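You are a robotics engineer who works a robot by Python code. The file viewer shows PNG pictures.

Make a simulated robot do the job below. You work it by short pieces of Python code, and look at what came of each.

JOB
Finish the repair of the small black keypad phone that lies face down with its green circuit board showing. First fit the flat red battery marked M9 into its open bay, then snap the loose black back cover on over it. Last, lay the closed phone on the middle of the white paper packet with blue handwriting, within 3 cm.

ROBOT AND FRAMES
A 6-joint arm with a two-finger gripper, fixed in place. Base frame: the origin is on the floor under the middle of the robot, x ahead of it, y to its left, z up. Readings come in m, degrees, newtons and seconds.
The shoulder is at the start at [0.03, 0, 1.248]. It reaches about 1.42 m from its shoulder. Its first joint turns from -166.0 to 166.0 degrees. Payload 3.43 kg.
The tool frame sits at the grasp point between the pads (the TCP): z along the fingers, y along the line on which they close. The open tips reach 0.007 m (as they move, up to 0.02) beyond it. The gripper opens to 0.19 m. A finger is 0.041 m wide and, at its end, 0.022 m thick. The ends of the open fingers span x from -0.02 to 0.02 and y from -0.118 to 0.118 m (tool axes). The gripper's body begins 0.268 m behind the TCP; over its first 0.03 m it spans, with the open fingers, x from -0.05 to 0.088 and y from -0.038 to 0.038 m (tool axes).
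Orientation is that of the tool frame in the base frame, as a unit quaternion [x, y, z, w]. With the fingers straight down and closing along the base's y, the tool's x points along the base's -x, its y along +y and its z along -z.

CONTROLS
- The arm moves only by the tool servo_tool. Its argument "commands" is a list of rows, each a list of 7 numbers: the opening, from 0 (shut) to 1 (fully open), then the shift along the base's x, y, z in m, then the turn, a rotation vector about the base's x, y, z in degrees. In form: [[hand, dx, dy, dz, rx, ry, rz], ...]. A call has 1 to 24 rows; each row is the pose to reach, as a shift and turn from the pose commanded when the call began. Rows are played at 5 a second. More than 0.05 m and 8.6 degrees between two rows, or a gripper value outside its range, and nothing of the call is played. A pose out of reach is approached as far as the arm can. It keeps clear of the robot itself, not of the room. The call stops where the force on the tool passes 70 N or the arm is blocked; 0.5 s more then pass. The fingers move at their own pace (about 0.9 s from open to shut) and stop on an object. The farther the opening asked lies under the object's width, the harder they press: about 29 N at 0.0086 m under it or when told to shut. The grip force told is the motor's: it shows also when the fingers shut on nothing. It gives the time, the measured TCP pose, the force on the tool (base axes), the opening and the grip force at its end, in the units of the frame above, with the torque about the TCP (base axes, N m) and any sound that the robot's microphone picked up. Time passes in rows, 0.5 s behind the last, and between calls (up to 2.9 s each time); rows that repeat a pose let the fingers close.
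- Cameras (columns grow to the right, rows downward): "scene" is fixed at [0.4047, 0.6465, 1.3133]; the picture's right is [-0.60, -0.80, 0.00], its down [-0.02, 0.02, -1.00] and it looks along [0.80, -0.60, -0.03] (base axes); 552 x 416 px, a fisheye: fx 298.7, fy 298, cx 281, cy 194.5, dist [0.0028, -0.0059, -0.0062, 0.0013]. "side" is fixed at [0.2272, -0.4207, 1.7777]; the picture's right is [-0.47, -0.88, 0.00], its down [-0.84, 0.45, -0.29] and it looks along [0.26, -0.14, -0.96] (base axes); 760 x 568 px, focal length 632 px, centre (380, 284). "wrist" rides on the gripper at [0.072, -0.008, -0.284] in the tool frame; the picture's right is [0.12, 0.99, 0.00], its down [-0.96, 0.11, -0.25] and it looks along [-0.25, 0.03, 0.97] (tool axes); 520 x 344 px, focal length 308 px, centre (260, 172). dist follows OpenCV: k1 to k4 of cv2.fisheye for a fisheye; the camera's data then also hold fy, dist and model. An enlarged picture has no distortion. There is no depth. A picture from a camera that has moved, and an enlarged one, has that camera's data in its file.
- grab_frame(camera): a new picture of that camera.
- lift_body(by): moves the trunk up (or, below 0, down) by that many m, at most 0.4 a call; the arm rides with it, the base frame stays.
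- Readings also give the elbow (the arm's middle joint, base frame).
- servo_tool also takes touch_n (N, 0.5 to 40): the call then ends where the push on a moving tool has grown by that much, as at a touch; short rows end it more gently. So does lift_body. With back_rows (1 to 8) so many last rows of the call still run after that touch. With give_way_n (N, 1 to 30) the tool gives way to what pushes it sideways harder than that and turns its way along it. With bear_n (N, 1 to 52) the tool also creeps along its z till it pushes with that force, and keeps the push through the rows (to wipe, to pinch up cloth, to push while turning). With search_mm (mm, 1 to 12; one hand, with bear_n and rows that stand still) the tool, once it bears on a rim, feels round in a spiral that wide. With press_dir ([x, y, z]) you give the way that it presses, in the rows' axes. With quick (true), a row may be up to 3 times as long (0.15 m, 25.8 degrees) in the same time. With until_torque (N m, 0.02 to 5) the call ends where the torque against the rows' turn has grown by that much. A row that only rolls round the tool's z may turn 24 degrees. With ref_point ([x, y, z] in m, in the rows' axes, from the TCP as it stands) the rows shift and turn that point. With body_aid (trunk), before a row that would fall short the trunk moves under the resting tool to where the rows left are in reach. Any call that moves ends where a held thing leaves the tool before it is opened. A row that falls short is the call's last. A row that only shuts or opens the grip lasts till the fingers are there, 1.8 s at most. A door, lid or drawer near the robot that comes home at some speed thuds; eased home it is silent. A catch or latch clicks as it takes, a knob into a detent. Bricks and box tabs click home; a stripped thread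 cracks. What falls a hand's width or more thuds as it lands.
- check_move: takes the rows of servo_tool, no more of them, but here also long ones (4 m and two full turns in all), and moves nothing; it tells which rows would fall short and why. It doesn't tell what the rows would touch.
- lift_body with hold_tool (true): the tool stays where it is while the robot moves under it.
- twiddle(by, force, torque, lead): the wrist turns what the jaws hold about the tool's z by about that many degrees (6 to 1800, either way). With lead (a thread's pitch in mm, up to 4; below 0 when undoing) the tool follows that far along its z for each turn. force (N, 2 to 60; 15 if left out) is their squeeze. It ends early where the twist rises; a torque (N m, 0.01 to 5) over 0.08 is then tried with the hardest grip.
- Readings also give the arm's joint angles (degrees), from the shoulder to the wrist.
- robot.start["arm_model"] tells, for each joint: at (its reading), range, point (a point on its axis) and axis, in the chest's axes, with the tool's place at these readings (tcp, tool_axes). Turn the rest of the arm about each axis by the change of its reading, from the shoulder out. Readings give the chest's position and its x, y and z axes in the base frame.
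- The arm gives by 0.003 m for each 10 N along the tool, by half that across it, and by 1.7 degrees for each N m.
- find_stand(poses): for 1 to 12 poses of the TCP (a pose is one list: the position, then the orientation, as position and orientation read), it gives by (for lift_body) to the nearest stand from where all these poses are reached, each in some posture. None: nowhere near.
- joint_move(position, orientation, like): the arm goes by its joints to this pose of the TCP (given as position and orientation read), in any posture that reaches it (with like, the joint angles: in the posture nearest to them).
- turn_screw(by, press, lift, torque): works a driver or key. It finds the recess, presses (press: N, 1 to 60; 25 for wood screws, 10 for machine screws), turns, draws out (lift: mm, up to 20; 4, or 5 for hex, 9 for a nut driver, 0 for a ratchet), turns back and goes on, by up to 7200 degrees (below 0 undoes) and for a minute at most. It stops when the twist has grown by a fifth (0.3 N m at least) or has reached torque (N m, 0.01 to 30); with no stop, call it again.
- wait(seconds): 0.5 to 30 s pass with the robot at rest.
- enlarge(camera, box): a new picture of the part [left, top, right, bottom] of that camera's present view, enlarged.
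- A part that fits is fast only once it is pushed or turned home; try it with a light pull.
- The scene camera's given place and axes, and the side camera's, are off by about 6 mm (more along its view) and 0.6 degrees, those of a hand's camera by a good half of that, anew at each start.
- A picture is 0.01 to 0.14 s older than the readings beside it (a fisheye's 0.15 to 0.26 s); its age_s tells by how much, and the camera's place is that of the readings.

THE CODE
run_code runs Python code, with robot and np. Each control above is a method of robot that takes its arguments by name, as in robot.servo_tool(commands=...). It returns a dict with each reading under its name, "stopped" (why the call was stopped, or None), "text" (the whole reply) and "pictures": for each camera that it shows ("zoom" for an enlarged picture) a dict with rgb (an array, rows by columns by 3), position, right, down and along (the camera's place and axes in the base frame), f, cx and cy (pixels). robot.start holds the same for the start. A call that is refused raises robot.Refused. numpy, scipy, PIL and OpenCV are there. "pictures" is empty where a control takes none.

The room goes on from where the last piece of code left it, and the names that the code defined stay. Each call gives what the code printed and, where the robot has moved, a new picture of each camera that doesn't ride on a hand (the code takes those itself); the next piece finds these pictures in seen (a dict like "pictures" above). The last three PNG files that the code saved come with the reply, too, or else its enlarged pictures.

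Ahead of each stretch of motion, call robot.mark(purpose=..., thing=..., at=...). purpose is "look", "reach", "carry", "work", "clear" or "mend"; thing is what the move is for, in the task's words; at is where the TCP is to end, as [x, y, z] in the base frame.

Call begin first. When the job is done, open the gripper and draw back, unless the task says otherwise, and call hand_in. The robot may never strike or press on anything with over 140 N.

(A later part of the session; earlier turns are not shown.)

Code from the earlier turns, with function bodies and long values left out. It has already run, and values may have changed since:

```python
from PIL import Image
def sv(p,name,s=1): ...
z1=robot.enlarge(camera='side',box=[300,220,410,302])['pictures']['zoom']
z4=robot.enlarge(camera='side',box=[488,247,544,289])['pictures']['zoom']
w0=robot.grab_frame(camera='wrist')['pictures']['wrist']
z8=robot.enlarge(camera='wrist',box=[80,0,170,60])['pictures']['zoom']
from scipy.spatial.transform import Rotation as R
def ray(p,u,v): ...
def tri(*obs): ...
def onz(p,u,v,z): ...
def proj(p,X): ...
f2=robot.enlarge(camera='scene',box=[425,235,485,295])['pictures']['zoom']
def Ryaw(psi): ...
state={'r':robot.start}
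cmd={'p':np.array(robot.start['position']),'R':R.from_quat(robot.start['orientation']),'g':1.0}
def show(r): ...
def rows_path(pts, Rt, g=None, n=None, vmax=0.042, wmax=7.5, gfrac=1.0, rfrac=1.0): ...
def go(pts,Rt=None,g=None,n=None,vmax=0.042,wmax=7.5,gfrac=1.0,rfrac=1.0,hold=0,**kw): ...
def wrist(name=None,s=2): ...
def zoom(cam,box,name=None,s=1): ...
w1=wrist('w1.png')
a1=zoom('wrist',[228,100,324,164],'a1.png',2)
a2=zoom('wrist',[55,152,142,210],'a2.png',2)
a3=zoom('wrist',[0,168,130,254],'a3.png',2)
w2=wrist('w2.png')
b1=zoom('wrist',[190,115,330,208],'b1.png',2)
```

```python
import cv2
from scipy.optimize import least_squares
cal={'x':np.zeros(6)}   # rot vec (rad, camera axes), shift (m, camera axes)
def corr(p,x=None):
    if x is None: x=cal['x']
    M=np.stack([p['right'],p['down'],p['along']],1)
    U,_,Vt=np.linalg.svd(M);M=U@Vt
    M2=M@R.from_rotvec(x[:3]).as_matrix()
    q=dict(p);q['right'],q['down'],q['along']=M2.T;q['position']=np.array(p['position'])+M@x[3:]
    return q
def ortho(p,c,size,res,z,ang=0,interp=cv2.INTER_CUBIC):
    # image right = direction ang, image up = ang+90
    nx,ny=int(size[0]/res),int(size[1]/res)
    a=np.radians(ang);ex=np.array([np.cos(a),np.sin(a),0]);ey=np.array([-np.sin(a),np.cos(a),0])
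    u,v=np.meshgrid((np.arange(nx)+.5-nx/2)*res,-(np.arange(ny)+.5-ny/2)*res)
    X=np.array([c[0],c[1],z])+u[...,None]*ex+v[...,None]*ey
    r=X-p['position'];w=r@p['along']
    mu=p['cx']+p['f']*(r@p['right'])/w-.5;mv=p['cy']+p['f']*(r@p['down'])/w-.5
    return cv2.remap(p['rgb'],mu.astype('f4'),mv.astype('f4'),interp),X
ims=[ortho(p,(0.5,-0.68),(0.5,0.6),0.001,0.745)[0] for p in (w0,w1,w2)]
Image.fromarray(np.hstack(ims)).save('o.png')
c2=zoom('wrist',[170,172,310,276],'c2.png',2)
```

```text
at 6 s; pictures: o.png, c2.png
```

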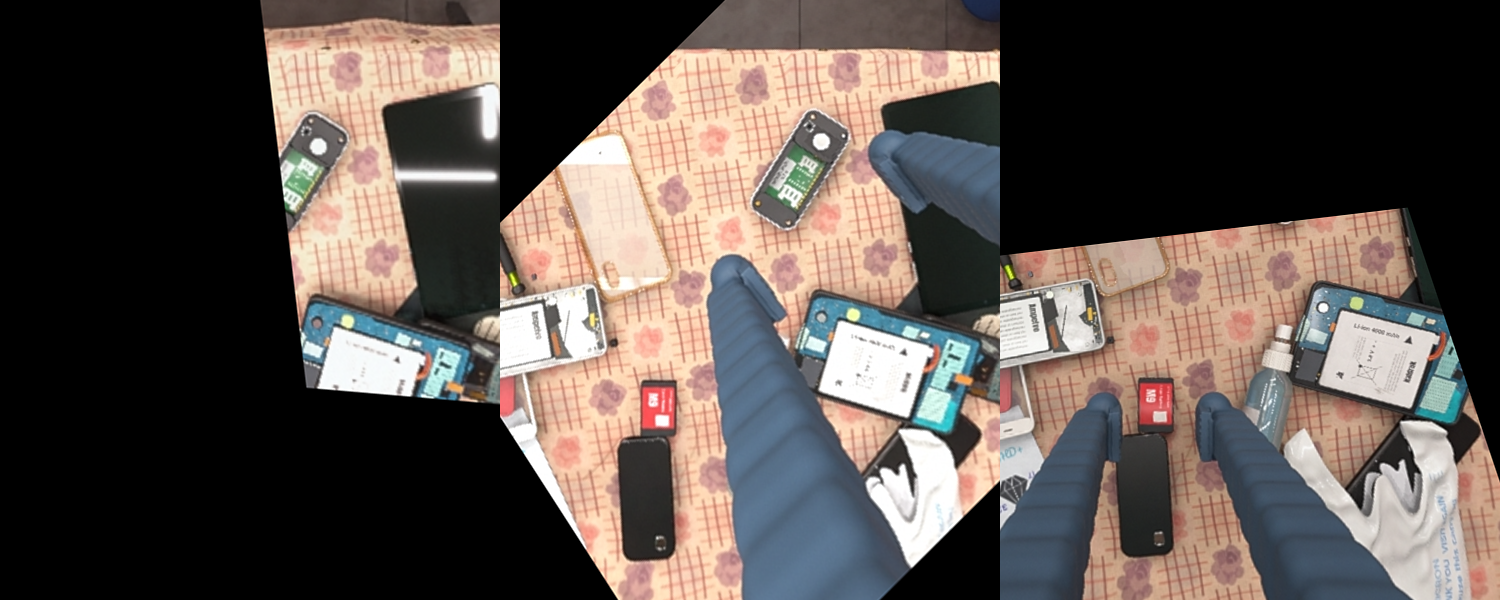

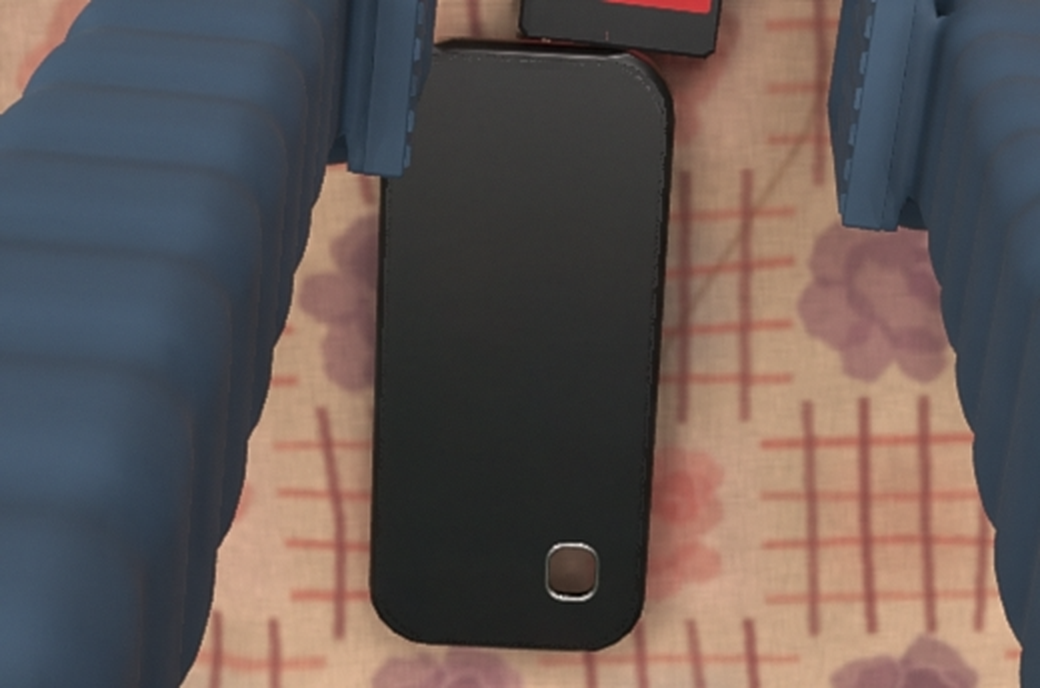

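```python
def gray(im):
    g=im.astype('f4')[...,1];g=cv2.GaussianBlur(g,(0,0),0.8);return g-cv2.GaussianBlur(g,(0,0),6)
def clothmask(im):
    f=im.astype('f4');return ((f[...,0]>f[...,2]+8)&(f[...,0]>110)&(f[...,0]>f[...,1]+8)&(f[...,1]>70)).astype('f4')
def match(pa,pb,c,size,res=0.001,z=0.745,hw=14,sr=12,step=14,thr=0.75):
    A,X=ortho(corr(pa),c,size,res,z);B,_=ortho(corr(pb),c,size,res,z)
    ga,gb=gray(A),gray(B);ma,mb=clothmask(A),clothmask(B);out=[]
    H,W=ga.shape
    for v in range(hw+sr,H-hw-sr,step):
        for u in range(hw+sr,W-hw-sr,step):
            if ma[v-hw:v+hw+1,u-hw:u+hw+1].mean()<0.97 or mb[v-hw:v+hw+1,u-hw:u+hw+1].mean()<0.9: continue
            T=ga[v-hw:v+hw+1,u-hw:u+hw+1];S=gb[v-hw-sr:v+hw+sr+1,u-hw-sr:u+hw+sr+1]
            m=cv2.matchTemplate(S,T,cv2.TM_CCOEFF_NORMED);j,i=np.unravel_index(m.argmax(),m.shape)
            if m[j,i]<thr or min(i,j)==0 or max(i,j)==2*sr: continue
            di=.5*(m[j,i-1]-m[j,i+1])/(m[j,i-1]-2*m[j,i]+m[j,i+1]);dj=.5*(m[j-1,i]-m[j+1,i])/(m[j-1,i]-2*m[j,i]+m[j+1,i])
            Xa=X[v,u];Xb=Xa+np.array([(i-sr+di)*res,-(j-sr+dj)*res,0])
            out.append((proj(corr(pa),Xa),proj(corr(pb),Xb),Xa))
    return out
def onz_many(p,uv,z):
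    d=p['along']+np.outer((uv[:,0]-p['cx'])/p['f'],p['right'])+np.outer((uv[:,1]-p['cy'])/p['f'],p['down'])
    return p['position']+d*((z-p['position'][2])/d[:,2])[:,None]
pairs=[]
for pa,pb in [(w0,w1),(w1,w2),(a2,b1),(z8,a1)]:
    m=match(pa,pb,(0.5,-0.72),(0.5,0.54),hw=14 if pa['f']<400 else 8,step=14 if pa['f']<400 else 8);print(len(m))
    if len(m): pairs.append((pa,pb,np.array([k[0] for k in m]),np.array([k[1] for k in m])))
def resid(x,pairs,prior=True):
    out=[]
    for pa,pb,ua,ub in pairs:
        d=onz_many(corr(pa,x[:6]),ua,x[6])-onz_many(corr(pb,x[:6]),ub,x[6])
        out.append(d[:,:2].ravel()/0.0003/np.sqrt(max(1,len(ua)/10)))
    if prior: out.append(np.r_[x[:3]/np.radians(0.3),x[3:6]/0.003])
    return np.concatenate(out)
s=least_squares(resid,np.r_[np.zeros(6),0.745],args=(pairs,),loss='soft_l1',x_scale=0.001)
print(np.degrees(s.x[:3]),s.x[3:]);print(np.sqrt(np.diag(np.linalg.inv(s.jac.T@s.jac))))
for pa,pb,ua,ub in pairs:
    d=onz_many(corr(pa,s.x[:6]),ua,s.x[6])-onz_many(corr(pb,s.x[:6]),ub,s.x[6]);print(np.median(d,0)*1000,np.median(abs(d),0)*1000)
```

```text
48
98
16
3
[-0.2198  0.0868  0.5735] [-0.0012 -0.0073 -0.0008  0.7501]
[0.0015 0.001  0.0013 0.0005 0.0013 0.0032 0.0032]
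[ 0.0762 -0.068   0.    ] [0.1231 0.1292 0.    ]
[ 0.1509 -0.0889  0.    ] [0.1708 0.1854 0.    ]
[-0.0357  0.1094  0.    ] [0.1268 0.1346 0.    ]
[-0.2355  0.1099  0.    ] [0.2355 0.1099 0.    ]
at 6 s; pictures: none, as the robot has not moved
```

```python
cal['x']=s.x[:6].copy();ZT=s.x[6]
pl=zoom('wrist',[180,140,268,200],'pl.png',2)
pr=zoom('wrist',[255,148,343,208],'pr.png',2)
r2=state['r']
def totool(r,X): return R.from_quat(r['orientation']).inv().apply(np.array(X)-np.array(r['position']))
# nominal camera in the tool frame
Rt=R.from_quat(r2['orientation']).inv()
print(totool(r2,w2['position']),Rt.apply(w2['right']),Rt.apply(w2['down']),Rt.apply(w2['along']))
q=corr(w2);print(totool(r2,q['position']),Rt.apply(q['right']),Rt.apply(q['down']),Rt.apply(q['along']))
for q4,q2 in [((617,187),(676,320)),((415,162),(473,145)),((584,437),(478,538)),((386,412),(274,366))]:
    print(tri((corr(b1),q4[0]/2,q4[1]/2),(corr(a2),q2[0]/2,q2[1]/2)))
print('screw TL',tri((corr(z8),355,225),(corr(a1),927/2,419/2)))
print('screw BL',tri((corr(z8),419,127),(corr(a1),876/2,150/2)))
print('hole',tri((corr(c2),572/2,571/2),(corr(a3),346/2,583/2)))
```

```text
[ 0.0702 -0.0077 -0.2846] [0.1182 0.993  0.0007] [-0.9625  0.1147 -0.2458] [-0.2442  0.0284  0.9693]
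[ 0.0773 -0.0097 -0.2836] [ 0.1089  0.994  -0.0033] [-0.9627  0.1047 -0.2495] [-0.2477  0.0304  0.9684]
(array([ 0.4202, -0.7561,  0.7553]), [0.0001, 0.0001])
(array([ 0.3893, -0.7557,  0.755 ]), [0.0001, 0.0001])
(array([ 0.4198, -0.7958,  0.7551]), [0.0, 0.0])
(array([ 0.3886, -0.7952,  0.755 ]), [0.0, 0.0])
screw TL (array([ 0.5861, -0.5128,  0.7607]), [0.0, 0.0])
screw BL (array([ 0.5566, -0.494 ,  0.7612]), [0.0, 0.0])
hole (array([ 0.4063, -0.9041,  0.7591]), [0.0002, 0.0002])
at 6 s; pictures: pl.png, pr.png
```

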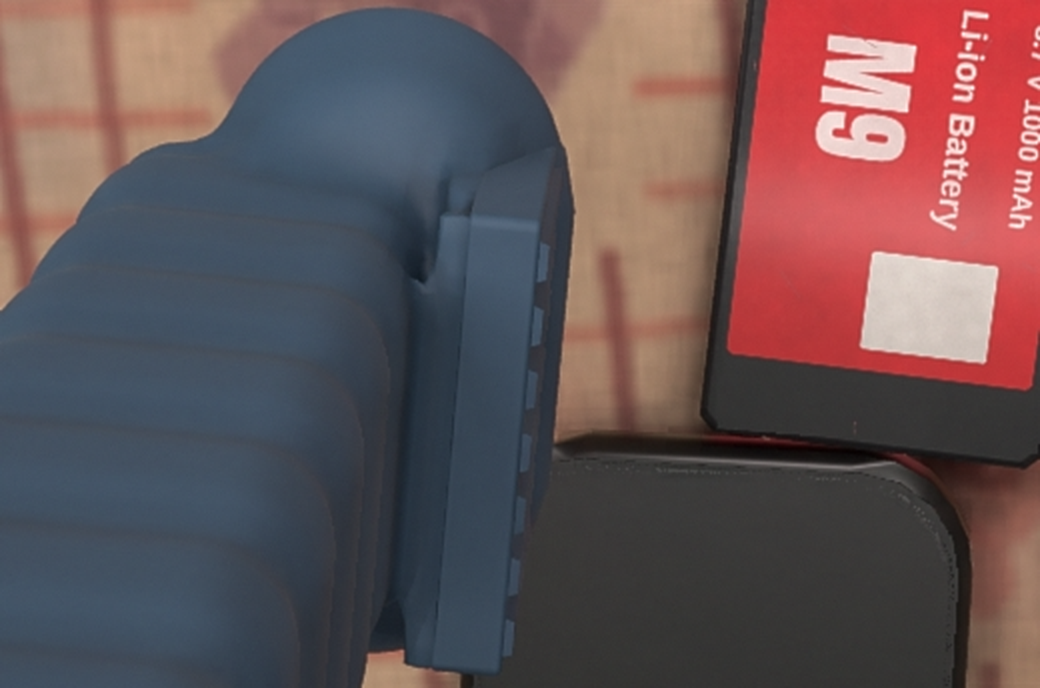

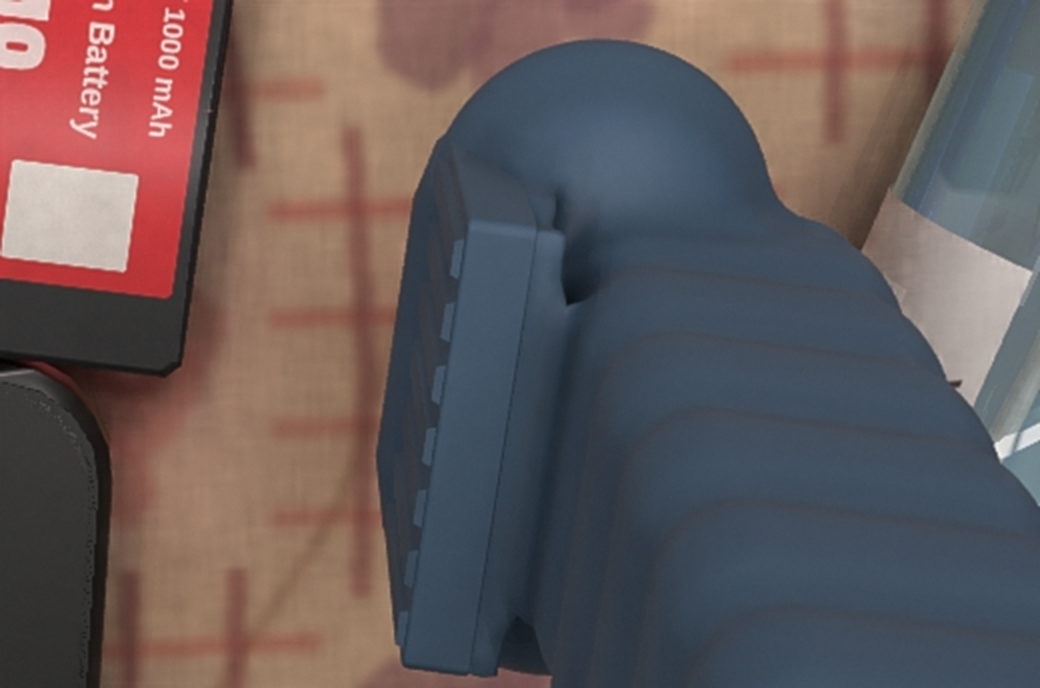

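```python
def ontool(r,p,u,v,zt):
    o,d=ray(p,u,v);Rt=R.from_quat(r['orientation']).inv();o=Rt.apply(o-np.array(r['position']));d=Rt.apply(d)
    return o+d*(zt-o[2])/d[2]
for nm,f in (('raw',lambda p:p),('cal',corr)):
    for zt in (-0.02,-0.015,-0.01):
        P=np.array([ontool(r2,f(p),u/2,v/2,zt) for p,u,v in [(pl,540,222),(pl,499,673),(pr,470,224),(pr,402,668)]])
        print(nm,zt,(P[:,:2]*1000).round(1).tolist(),P.mean(0)*1000)
    for zt in (0.015,0.02):
        P=np.array([ontool(r2,f(p),u/2,v/2,zt) for p,u,v in [(pl,562,146),(pr,444,136),(pr,378,458)]])
        print(nm,zt,(P[:,:2]*1000).round(1).tolist())
```

```text
raw -0.02 [[11.3, -31.1], [-25.3, -31.0], [11.2, 29.9], [-25.3, 29.8]] [ -7.0056  -0.5889 -20.    ]
raw -0.015 [[10.2, -31.5], [-27.1, -31.4], [10.1, 30.6], [-27.1, 30.5]] [ -8.4646  -0.4544 -15.    ]
raw -0.01 [[9.1, -32.0], [-28.9, -31.9], [9.0, 31.3], [-28.9, 31.3]] [ -9.9235  -0.3199 -10.    ]
raw 0.015 [[10.4, -32.9], [10.9, 31.5], [-18.7, 29.9]]
raw 0.02 [[9.4, -33.3], [9.9, 32.2], [-20.1, 30.5]]
cal -0.02 [[18.0, -32.4], [-18.5, -32.7], [17.2, 28.4], [-19.3, 28.0]] [ -0.6419  -2.1764 -20.    ]
cal -0.015 [[16.9, -32.9], [-20.3, -33.1], [16.1, 29.1], [-21.1, 28.7]] [ -2.1206  -2.0334 -15.    ]
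cal -0.01 [[15.7, -33.3], [-22.2, -33.6], [14.9, 29.9], [-22.9, 29.4]] [ -3.5993  -1.8905 -10.    ]
cal 0.015 [[17.0, -34.1], [16.7, 30.2], [-12.7, 28.3]]
cal 0.02 [[16.0, -34.5], [15.7, 30.8], [-14.2, 28.9]]
at 6 s; pictures: none, as the robot has not moved
```

```python
def pmod(p,y):  # small pose noise of a view: rot (base), shift (base)
    q=dict(p);Q=R.from_rotvec(y[:3])
    for k in ('right','down','along'): q[k]=Q.apply(p[k])
    q['position']=p['position']+y[3:];return q
def vid(p): return tuple(np.round(p['position'],4))
def fitcal(pairs,x0=None):
    ids=sorted({vid(p) for pr_ in pairs for p in pr_[:2]})
    def res(x):
        Y={k:x[8+6*i:14+6*i] for i,k in enumerate(ids)};out=[]
        for pa,pb,ua,ub in pairs:
            d=onz_many(corr(pmod(pa,Y[vid(pa)]),x[:6]),ua,x[6])-onz_many(corr(pmod(pb,Y[vid(pb)]),x[:6]),ub,x[6])
            out.append(d[:,:2].ravel()/0.0002/np.sqrt(max(1,len(ua)/20)))
        out.append(np.r_[x[:3]/np.radians(0.35),x[3:6]/0.004])
        for y in Y.values(): out.append(np.r_[y[:3]/np.radians(0.06),y[3:]/0.0005])
        P=np.array([ontool(r2,corr(p,x[:6]),u/2,v/2,x[7]) for p,u,v in [(pl,540,222),(pl,499,673),(pr,470,224),(pr,402,668)]])
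        m=P.mean(0)
        out.append([m[0]/0.0008,m[1]/0.0005,(P[0,0]+P[1,0]-P[2,0]-P[3,0])/2/0.0002,(x[7]+0.018)/0.003])
        return np.concatenate(out)
    s=least_squares(res,np.r_[cal['x'],0.75,-0.018,np.zeros(6*len(ids))],loss='soft_l1',x_scale=0.001)
    print('rot',np.degrees(s.x[:3]),'shift',s.x[3:6],'zt',s.x[6:8],'cost',s.cost,'pad',s.fun[-4:]);print(np.sqrt(np.diag(np.linalg.inv(s.jac.T@s.jac)))[:8])
    print(s.x[8:].reshape(-1,6)*1000)
    return s
s=fitcal(pairs);cal['x']=s.x[:6].copy();ZT=s.x[6]
L=np.array([tri((corr(b1),q4[0]/2,q4[1]/2),(corr(a2),q2[0]/2,q2[1]/2))[0] for q4,q2 in [((617,187),(676,320)),((415,162),(473,145)),((386,412),(274,366)),((584,437),(478,538))]]);print(L)
zb=L[:,2].mean()
def grid(im,res,step=0.005,s=1):
    im=im.copy();H,W=im.shape[:2]
    for k in range(-40,41):
        for (a,b) in (((W/2+k*step/res,0),(W/2+k*step/res,12 if k%2==0 else 6)),((0,H/2+k*step/res),(12 if k%2==0 else 6,H/2+k*step/res))):
            cv2.line(im,(int(a[0]),int(a[1])),(int(b[0]),int(b[1])),(0,255,255),1)
    cv2.drawMarker(im,(W//2,H//2),(0,255,0),cv2.MARKER_CROSS,20,1)
    return im
def gam(im,g=0.6): return (255*(im/255.)**g).astype('u1')
im,_=ortho(corr(b1),(0.406,-0.777),(0.08,0.08),0.0001,zb);Image.fromarray(grid(gam(im),0.0001)).save('o.png')
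```

```text
rot [-0.2514  0.3641  0.1791] shift [-0.0003 -0.0091 -0.0041] zt [ 0.7556 -0.0169] cost 264.72514542915735 pad [ 0.35   -0.0065  1.6893  0.3755]
[0.0018 0.0016 0.0021 0.0006 0.0013 0.0053 0.0064 0.0032]
[[ 0.3515 -0.6793 -0.8458  0.216   0.2416 -0.1378]
 [-0.8072  0.0218  1.071  -0.1226 -0.2951  0.333 ]
 [ 0.0773  0.2038 -0.4718 -0.0802  0.0367 -0.1507]]
[[ 0.4221 -0.7533  0.7579]
 [ 0.3912 -0.7532  0.7574]
 [ 0.3908 -0.7927  0.7572]
 [ 0.422  -0.7931  0.7575]]
at 6 s; pictures: o.png
```

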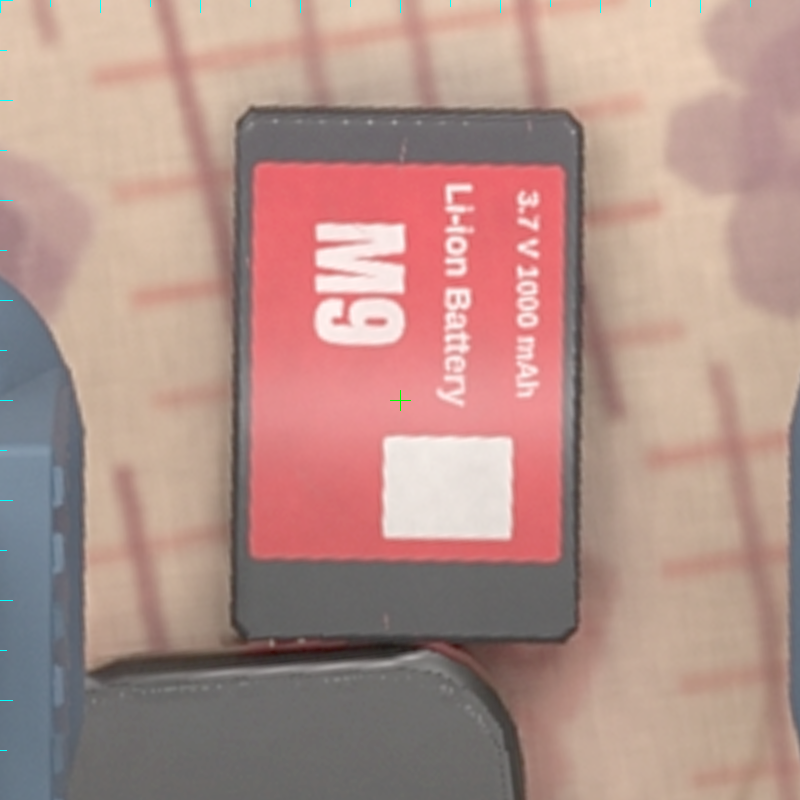

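```python
def prune(pairs,thr=0.0005):
    out=[]
    for pa,pb,ua,ub in pairs:
        A=onz_many(corr(pa),ua,0.75)[:,:2];B=onz_many(corr(pb),ub,0.75)[:,:2]
        if len(A)<8: continue
        H,m=cv2.findHomography(A*1000,B*1000,cv2.RANSAC,thr*1000);m=m.ravel()>0
        print(len(A),m.sum());out.append((pa,pb,ua[m],ub[m]))
    return out
pairs2=prune(pairs,0.0004)
s=fitcal(pairs2);cal['x']=s.x[:6].copy();ZT=s.x[6]
L=np.array([tri((corr(b1),q4[0]/2,q4[1]/2),(corr(a2),q2[0]/2,q2[1]/2))[0] for q4,q2 in [((617,187),(676,320)),((415,162),(473,145)),((386,412),(274,366)),((584,437),(478,538))]]);print(L)
for zb in (0.754,0.757,0.760):
    L=np.array([onz(corr(b1),q[0]/2,q[1]/2,zb) for q in [(634,159),(408,133),(369,460),(588,487)]]);print(zb,L.mean(0),[np.linalg.norm(L[i]-L[i-1]).round(4) for i in range(4)])
```

```text
48 45
98 86
16 13
rot [-0.2731  0.2996  0.1694] shift [ 0.0001 -0.0087 -0.0013] zt [ 0.7512 -0.0178] cost 26.91193583343648 pad [0.1117 0.2955 1.6046 0.0521]
[0.0018 0.0016 0.0021 0.0006 0.0012 0.0038 0.0047 0.0029]
[[ 0.2988 -1.1852 -0.878   0.2313 -0.0476 -0.1925]
 [-0.8562  0.1045  0.9772 -0.1654 -0.0086  0.3762]
 [ 0.1004  0.1184 -0.3481 -0.0531  0.0563 -0.1247]]
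[[ 0.4226 -0.7549  0.7543]
 [ 0.3916 -0.7547  0.7539]
 [ 0.3911 -0.7944  0.7537]
 [ 0.4224 -0.7947  0.7539]]
0.754 [ 0.4069 -0.7764  0.754 ] [np.float64(0.0524), np.float64(0.0346), np.float64(0.052), np.float64(0.0348)]
0.757 [ 0.4068 -0.7758  0.757 ] [np.float64(0.052), np.float64(0.0343), np.float64(0.0515), np.float64(0.0345)]
0.76 [ 0.4068 -0.7752  0.76  ] [np.float64(0.0515), np.float64(0.034), np.float64(0.0511), np.float64(0.0342)]
at 6 s; pictures: none, as the robot has not moved
```

```python
cmd['p']=cmd['p']+np.array([-0.0011,-0.0003,0.0015])   # steady offset between aim and reading
robot.mark(purpose='reach',thing='red battery M9',at=[0.407,-0.774,0.771])
r=go([0.407,-0.774,0.779],Ryaw(-90.55),0.245)
def touch(d,step=0.001,n_=2.0,g=None,**kw):
    d=np.array(d,float);n=int(np.ceil(np.linalg.norm(d)/step));g=cmd['g'] if g is None else g
    rows=[[g,*map(float,d*(i+1)/n),0,0,0] for i in range(n)]
    r=robot.servo_tool(commands=rows,touch_n=n_,**kw);state['r']=r;cmd['g']=g
    if r['stopped']: cmd['p']=np.array(r['position'])
    else: cmd['p']=cmd['p']+d
    show(r);return r
b2=zoom('wrist',[190,125,330,218],'b2.png',2);rb2=r
print([ (ontool(r,corr(b2),u,v,0.02)*1000).round(1) for u,v in [(260,172)]])
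```

```text
pos [0.4064, -0.774, 0.7807] ypr [-90.65   0.16  -0.33] F [0.3, 0.8, 4.2] T [-0.06, -0.15, 0.04] w 0.0461 gf 0.1 stopped None
[array([ 2. ,  1.7, 20. ])]
at 7 s; pictures: scene, side, b2.png
```

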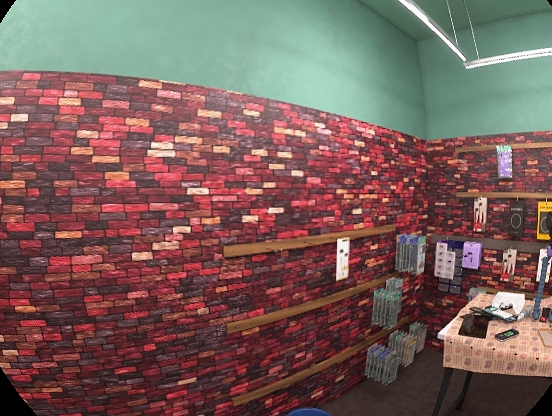

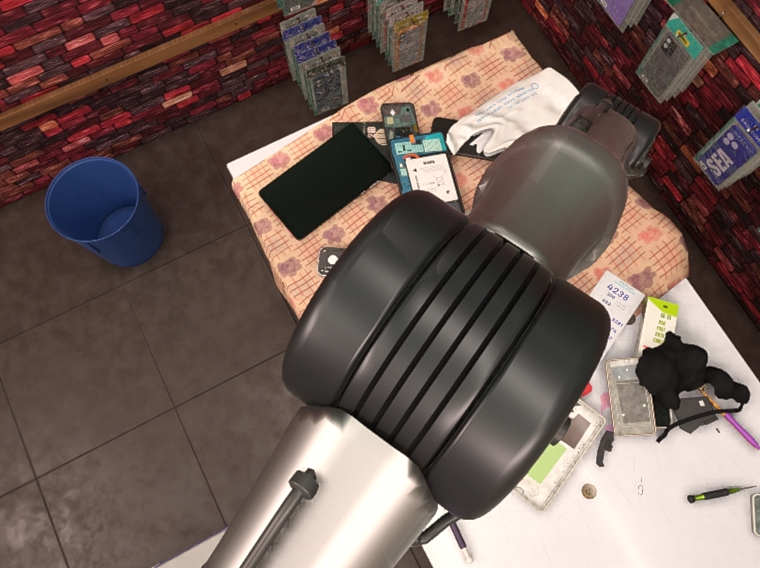

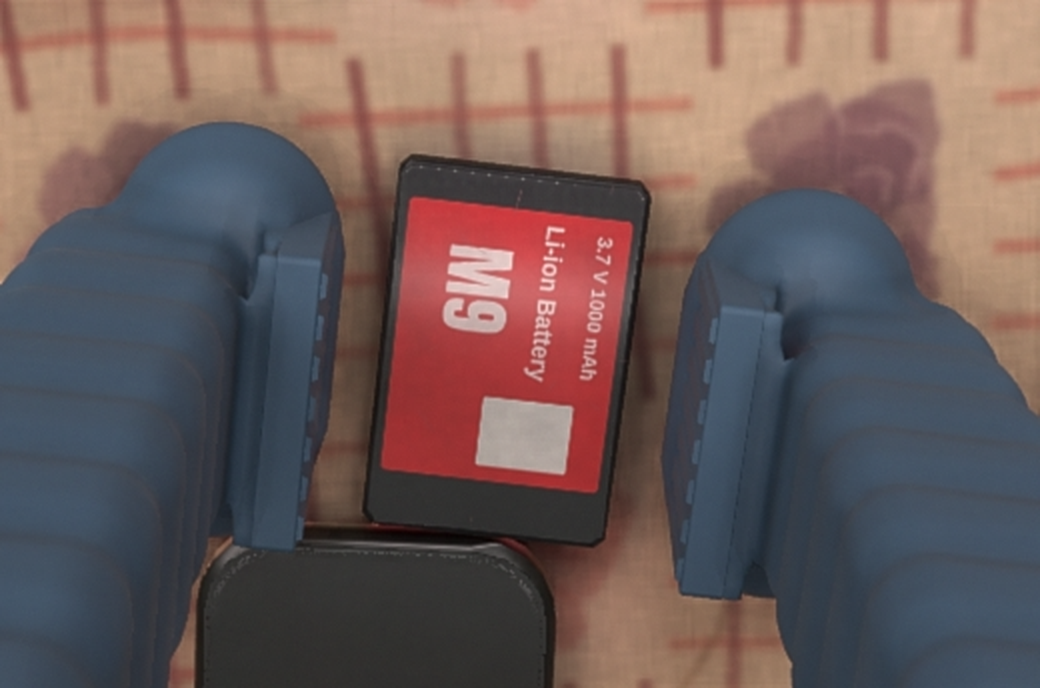

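```python
print(rb2['text'])
e1=zoom('scene',[530,302,552,330],'e1.png',1.6)
e2=zoom('wrist',[255,140,343,200],'e2.png',2)
e3=zoom('wrist',[180,132,268,192],'e3.png',2)
for p in (b1,b2):
    M=np.stack([p['right'],p['down'],p['along']],1);M0=np.stack([w0['right'],w0['down'],w0['along']],1)
    print(p['position'],R.from_matrix(M@M0.T).as_euler('zyx',degrees=True))
```

```text
time: 7.3
position: [0.4064, -0.774, 0.7807]
orientation: [0.711, 0.703, -0.001, -0.003]
force: [0.3, 0.8, 4.2]
ft_torque: [-0.06, -0.15, 0.04]
grip_width: 0.0461
grip_force: 0.1
joint angles: [63.9, 62.7, 0.0, 72.4, -0.2, 45.2, 26.8]
elbow: [0.2592, -0.4732, 1.4701]
joints allow a turn about the tool's z of: [140.0, -200.0]
trunk travel left (down, up): [-0.225, 0.215]
chest position: [-0.0, -0.0007, 1.2463]
chest axes: [[1.0, -0.0001, -0.0005], [0.0001, 1.0, -0.0001], [0.0005, 0.0001, 1.0]]
[ 0.4017 -0.7123  1.1009] [-90.016    0.2044  -0.2081]
[ 0.4003 -0.7035  1.0657] [-90.5176   0.3253   0.0248]
at 7 s; pictures: e1.png, e2.png, e3.png
```

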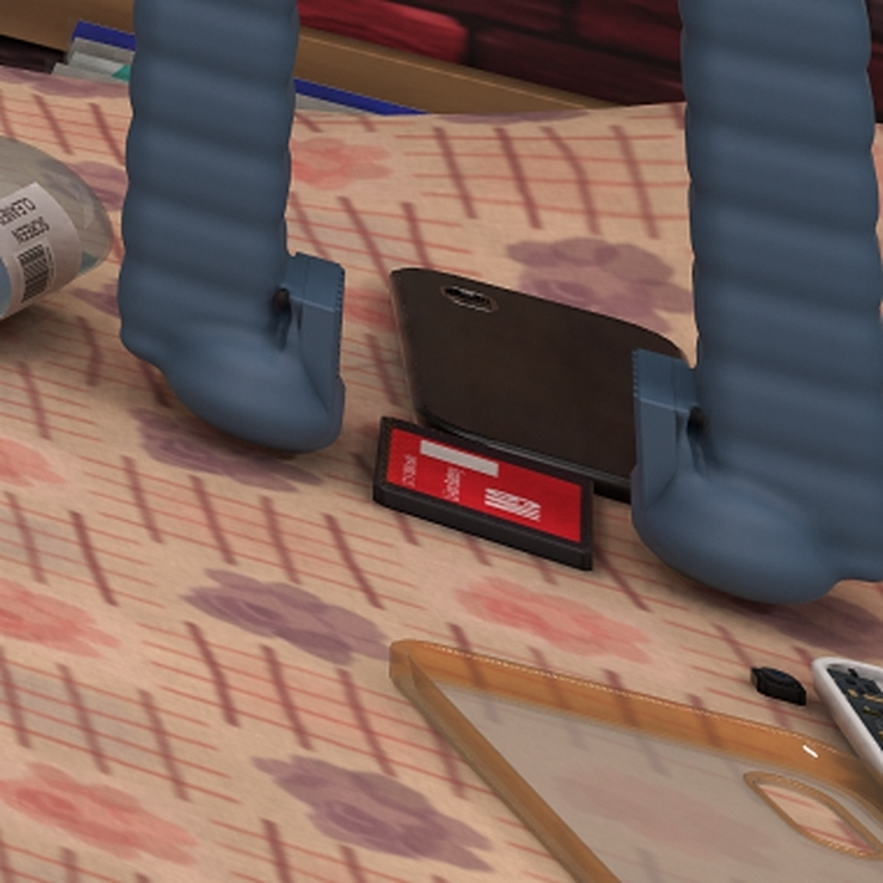

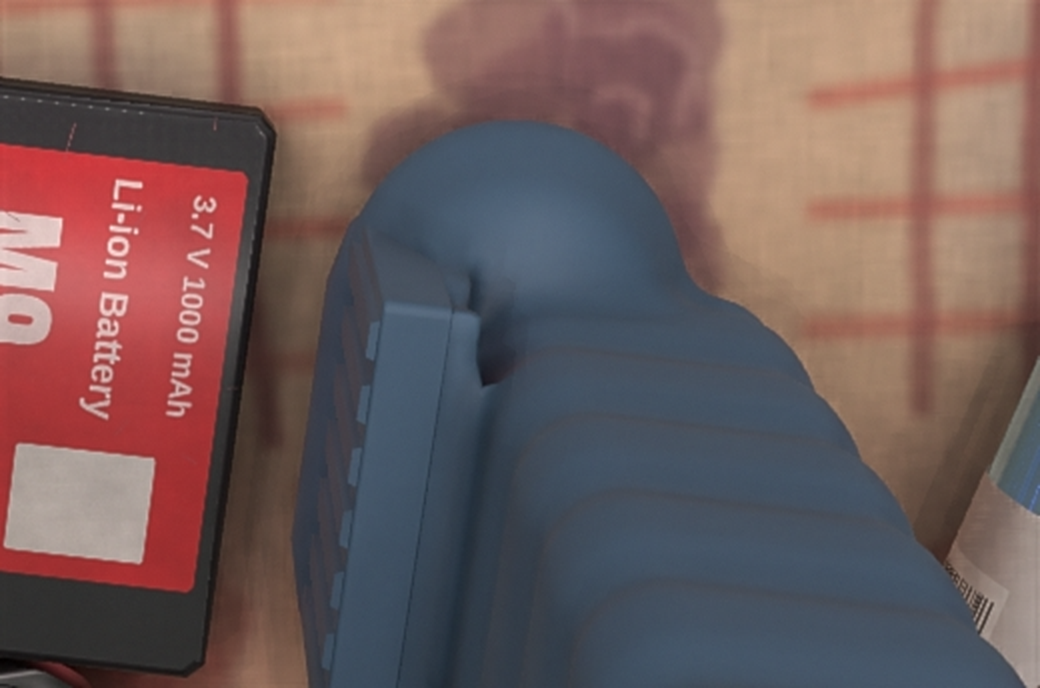

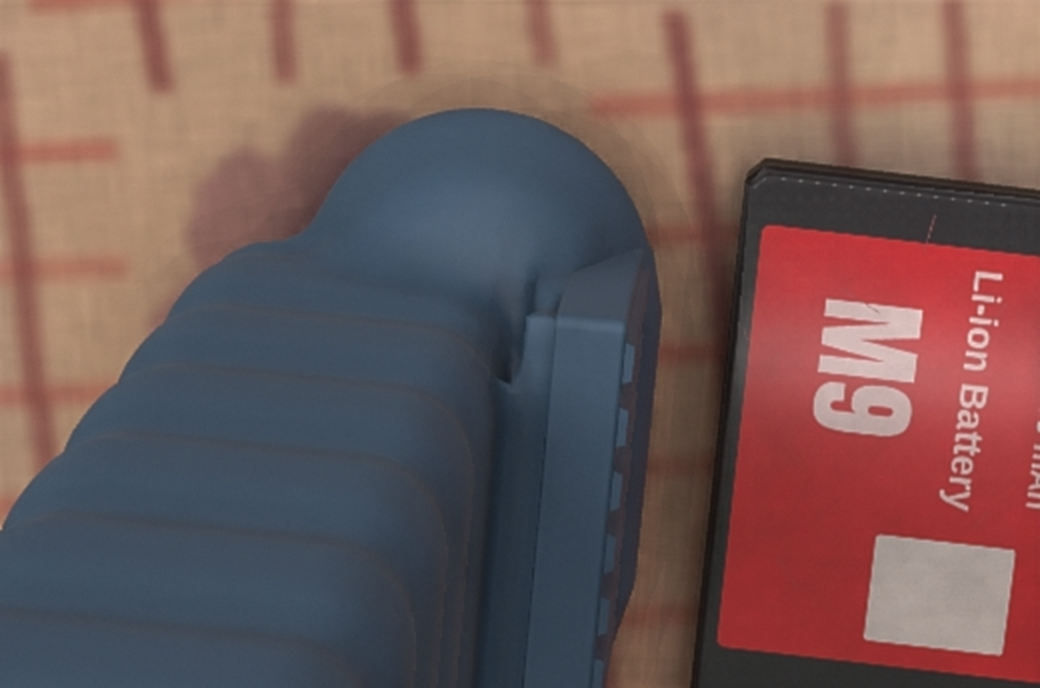

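```python
def virt(p,target,f,size=(1000,700),uv=None):
    if uv is not None: a=ray(p,*uv)[1]
    else:
        a=np.array(target)-p['position'];a/=np.linalg.norm(a)
    rt=np.cross(a,[0,0,1]);rt/=np.linalg.norm(rt);dn=np.cross(a,rt)
    u,v=np.meshgrid(np.arange(size[0])+.5-size[0]/2,np.arange(size[1])+.5-size[1]/2)
    d=a+u[...,None]/f*rt+v[...,None]/f*dn;w=d@p['along']
    mu=p['cx']+p['f']*(d@p['right'])/w-.5;mv=p['cy']+p['f']*(d@p['down'])/w-.5
    return dict(rgb=cv2.remap(p['rgb'],mu.astype('f4'),mv.astype('f4'),cv2.INTER_CUBIC),position=p['position'],right=rt,down=dn,along=a,f=f,cx=size[0]/2,cy=size[1]/2)
v=virt(e1,None,15000,uv=(305,285));Image.fromarray(gam(v['rgb'],0.7)).save('v.png')
print(np.linalg.norm(np.array([0.407,-0.774,0.76])-e1['position']))
```

```text
1.5244561095682618
at 7 s; pictures: v.png
```

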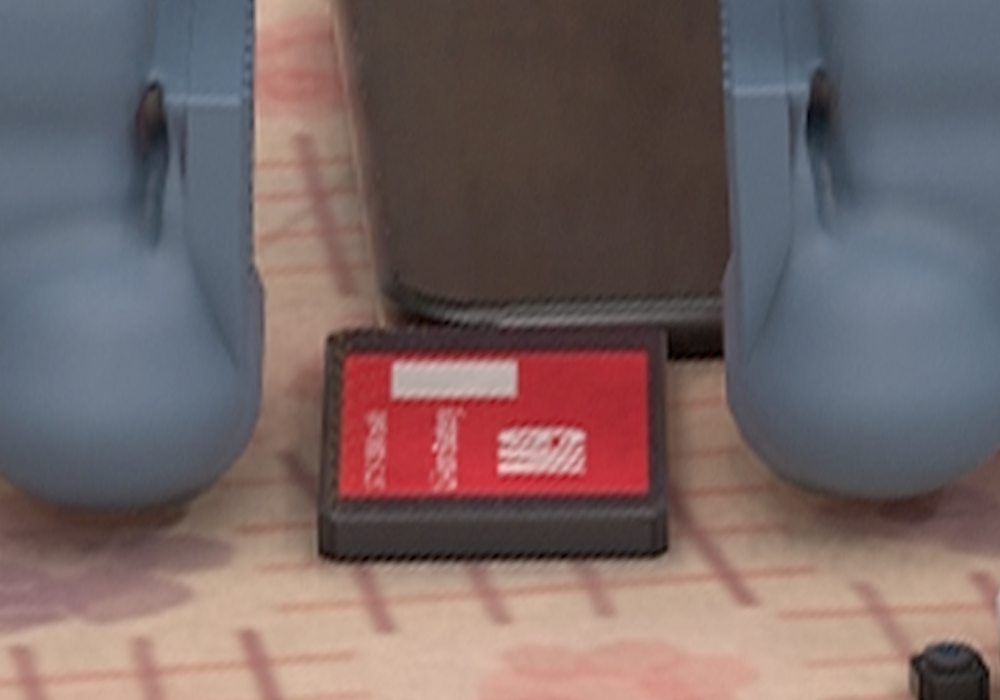

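```python
v=virt(f2,None,7000,uv=(250,300));Image.fromarray(gam(v['rgb'],0.6)).save('v.png')
r0=robot.start
for y in (0.095,-0.095):
    for x in (-0.02,0.02):
        for zt in (0,0.007):
            X=np.array(r0['position'])+R.from_quat(r0['orientation']).apply([x,y,zt]);print(x,y,zt,proj(v,X).round())
e4=zoom('scene',[534,308,552,326]);v=virt(e4,[0.40,-0.774,0.76],13000);
v=virt(e4,None,13000,uv=(276,276));Image.fromarray(gam(v['rgb'],0.6)).save('v2.png')
```

```text
-0.02 0.095 0 [ 94. 415.]
-0.02 0.095 0.007 [ 95. 465.]
0.02 0.095 0 [374. 441.]
0.02 0.095 0.007 [374. 492.]
-0.02 -0.095 0 [545. 110.]
-0.02 -0.095 0.007 [545. 153.]
0.02 -0.095 0 [786. 129.]
0.02 -0.095 0.007 [785. 172.]
at 7 s; pictures: v.png, v2.png
```

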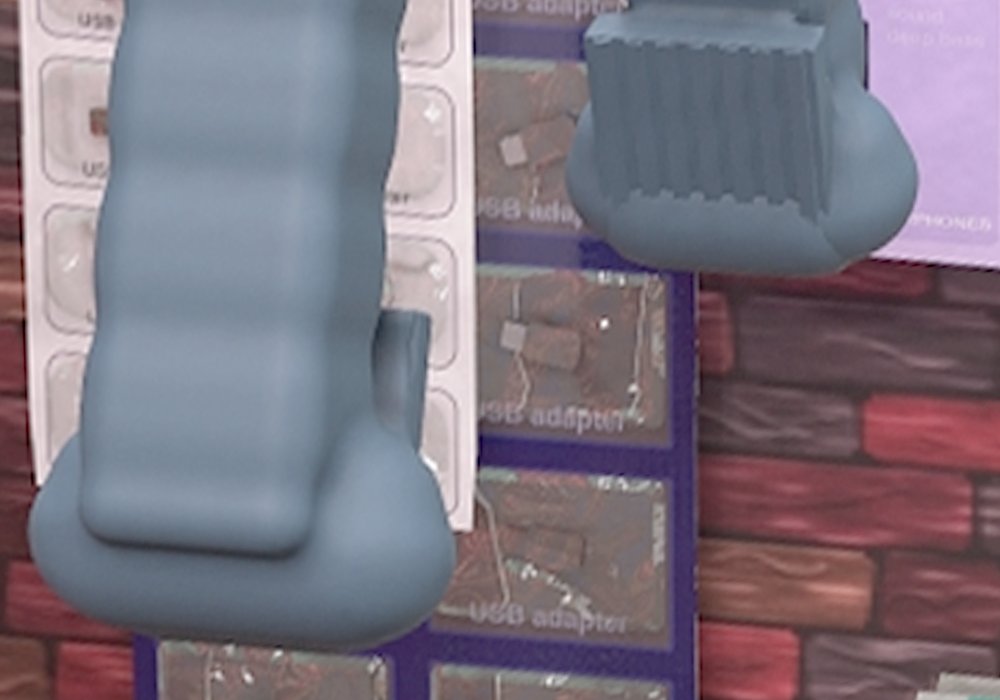

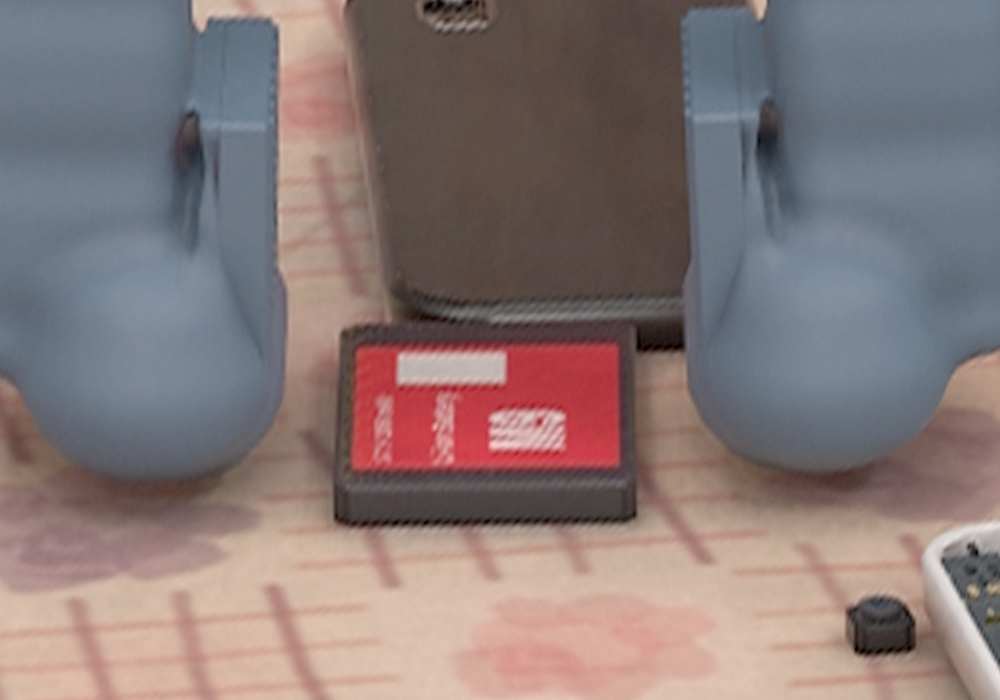

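```python
rows=[[0.22,0,0,0.0015,0,0,0],[0.19,0,0,0.0017,0,0,0],[0.16,0,0,0.0017,0,0,0],[0.13,0,0,0.0017,0,0,0],[0.11,0,0,0.0017,0,0,0],[0.11,0,0,0.0017,0,0,0]]
r=robot.servo_tool(commands=rows);show(r);cmd['g']=0.11;cmd['p']=cmd['p']+[0,0,0.0017];rb3=r
b3=zoom('wrist',[190,125,330,218],'b3.png',2)
e4=zoom('scene',[534,308,552,326]);v=virt(e4,None,13000,uv=(276,276));Image.fromarray(gam(v['rgb'],0.6)).save('v2.png')
```

```text
pos [0.4062, -0.7744, 0.7851] ypr [-90.73  -0.33  -0.32] F [0.0, 0.0, 8.8] T [0.02, 0.21, 0.01] w 0.0201 gf 2.6 stopped None
at 9 s; pictures: scene, side, b3.png, v2.png
```

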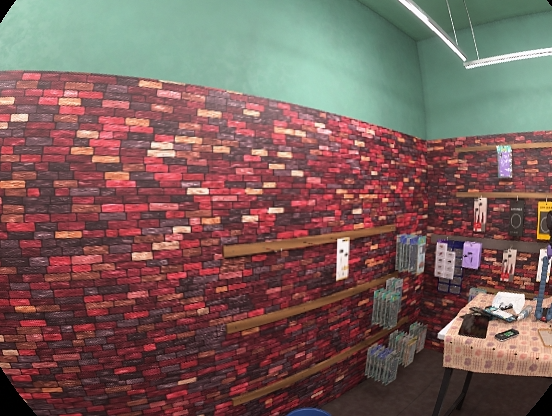

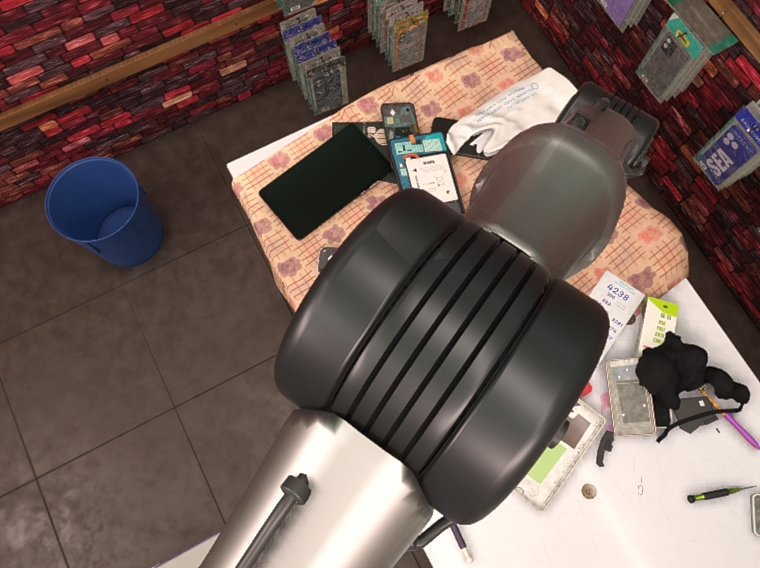

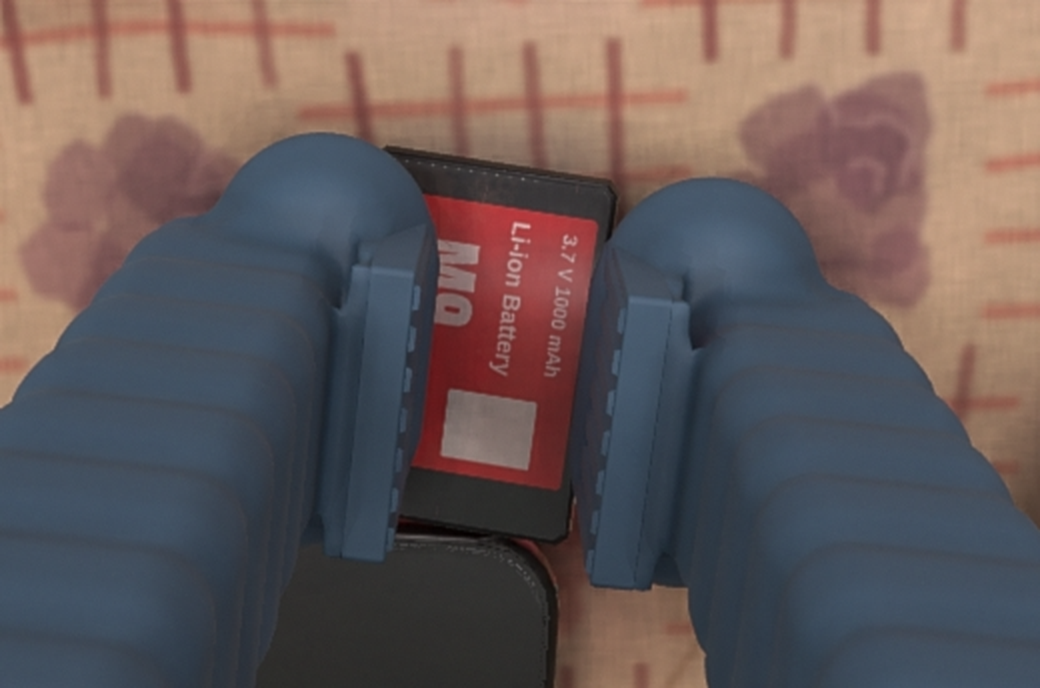

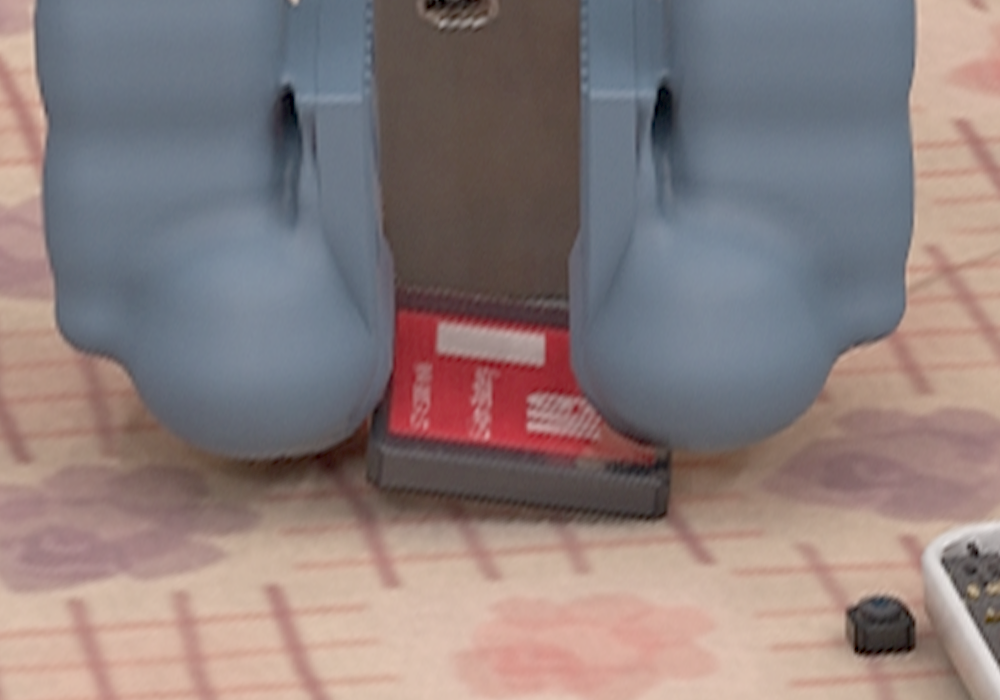

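```python
robot.mark(purpose='mend',thing='red battery M9',at=[0.403,-0.774,0.786])
rows=[[0.11,0,0,0.003,0,0,0],[0.16,-0.001,0,0.005,0,-0.1,0],[0.235,-0.003,0,0.005,0,-0.25,0]]
r=robot.servo_tool(commands=rows);show(r);cmd['g']=0.235;cmd['p']=cmd['p']+[-0.003,0,0.005];cmd['R']=R.from_rotvec([0,-0.25,0],degrees=True)*cmd['R'];rb4=r
print(cmd['p'])
b4=zoom('wrist',[190,125,330,218],'b4.png',2)
def sview(name='v2.png'):
    e4=zoom('scene',[534,308,552,326]);v=virt(e4,None,13000,uv=(276,276));Image.fromarray(gam(v['rgb'],0.6)).save(name);return v
v4=sview()
```

```text
pos [0.4046, -0.7736, 0.7858] ypr [-90.65  -0.24   0.08] F [0.3, 0.2, -0.2] T [0.01, 0.0, 0.01] w 0.045 gf 0.0 stopped None
[ 0.404  -0.774   0.7857]
at 10 s; pictures: scene, side, b4.png, v2.png
```

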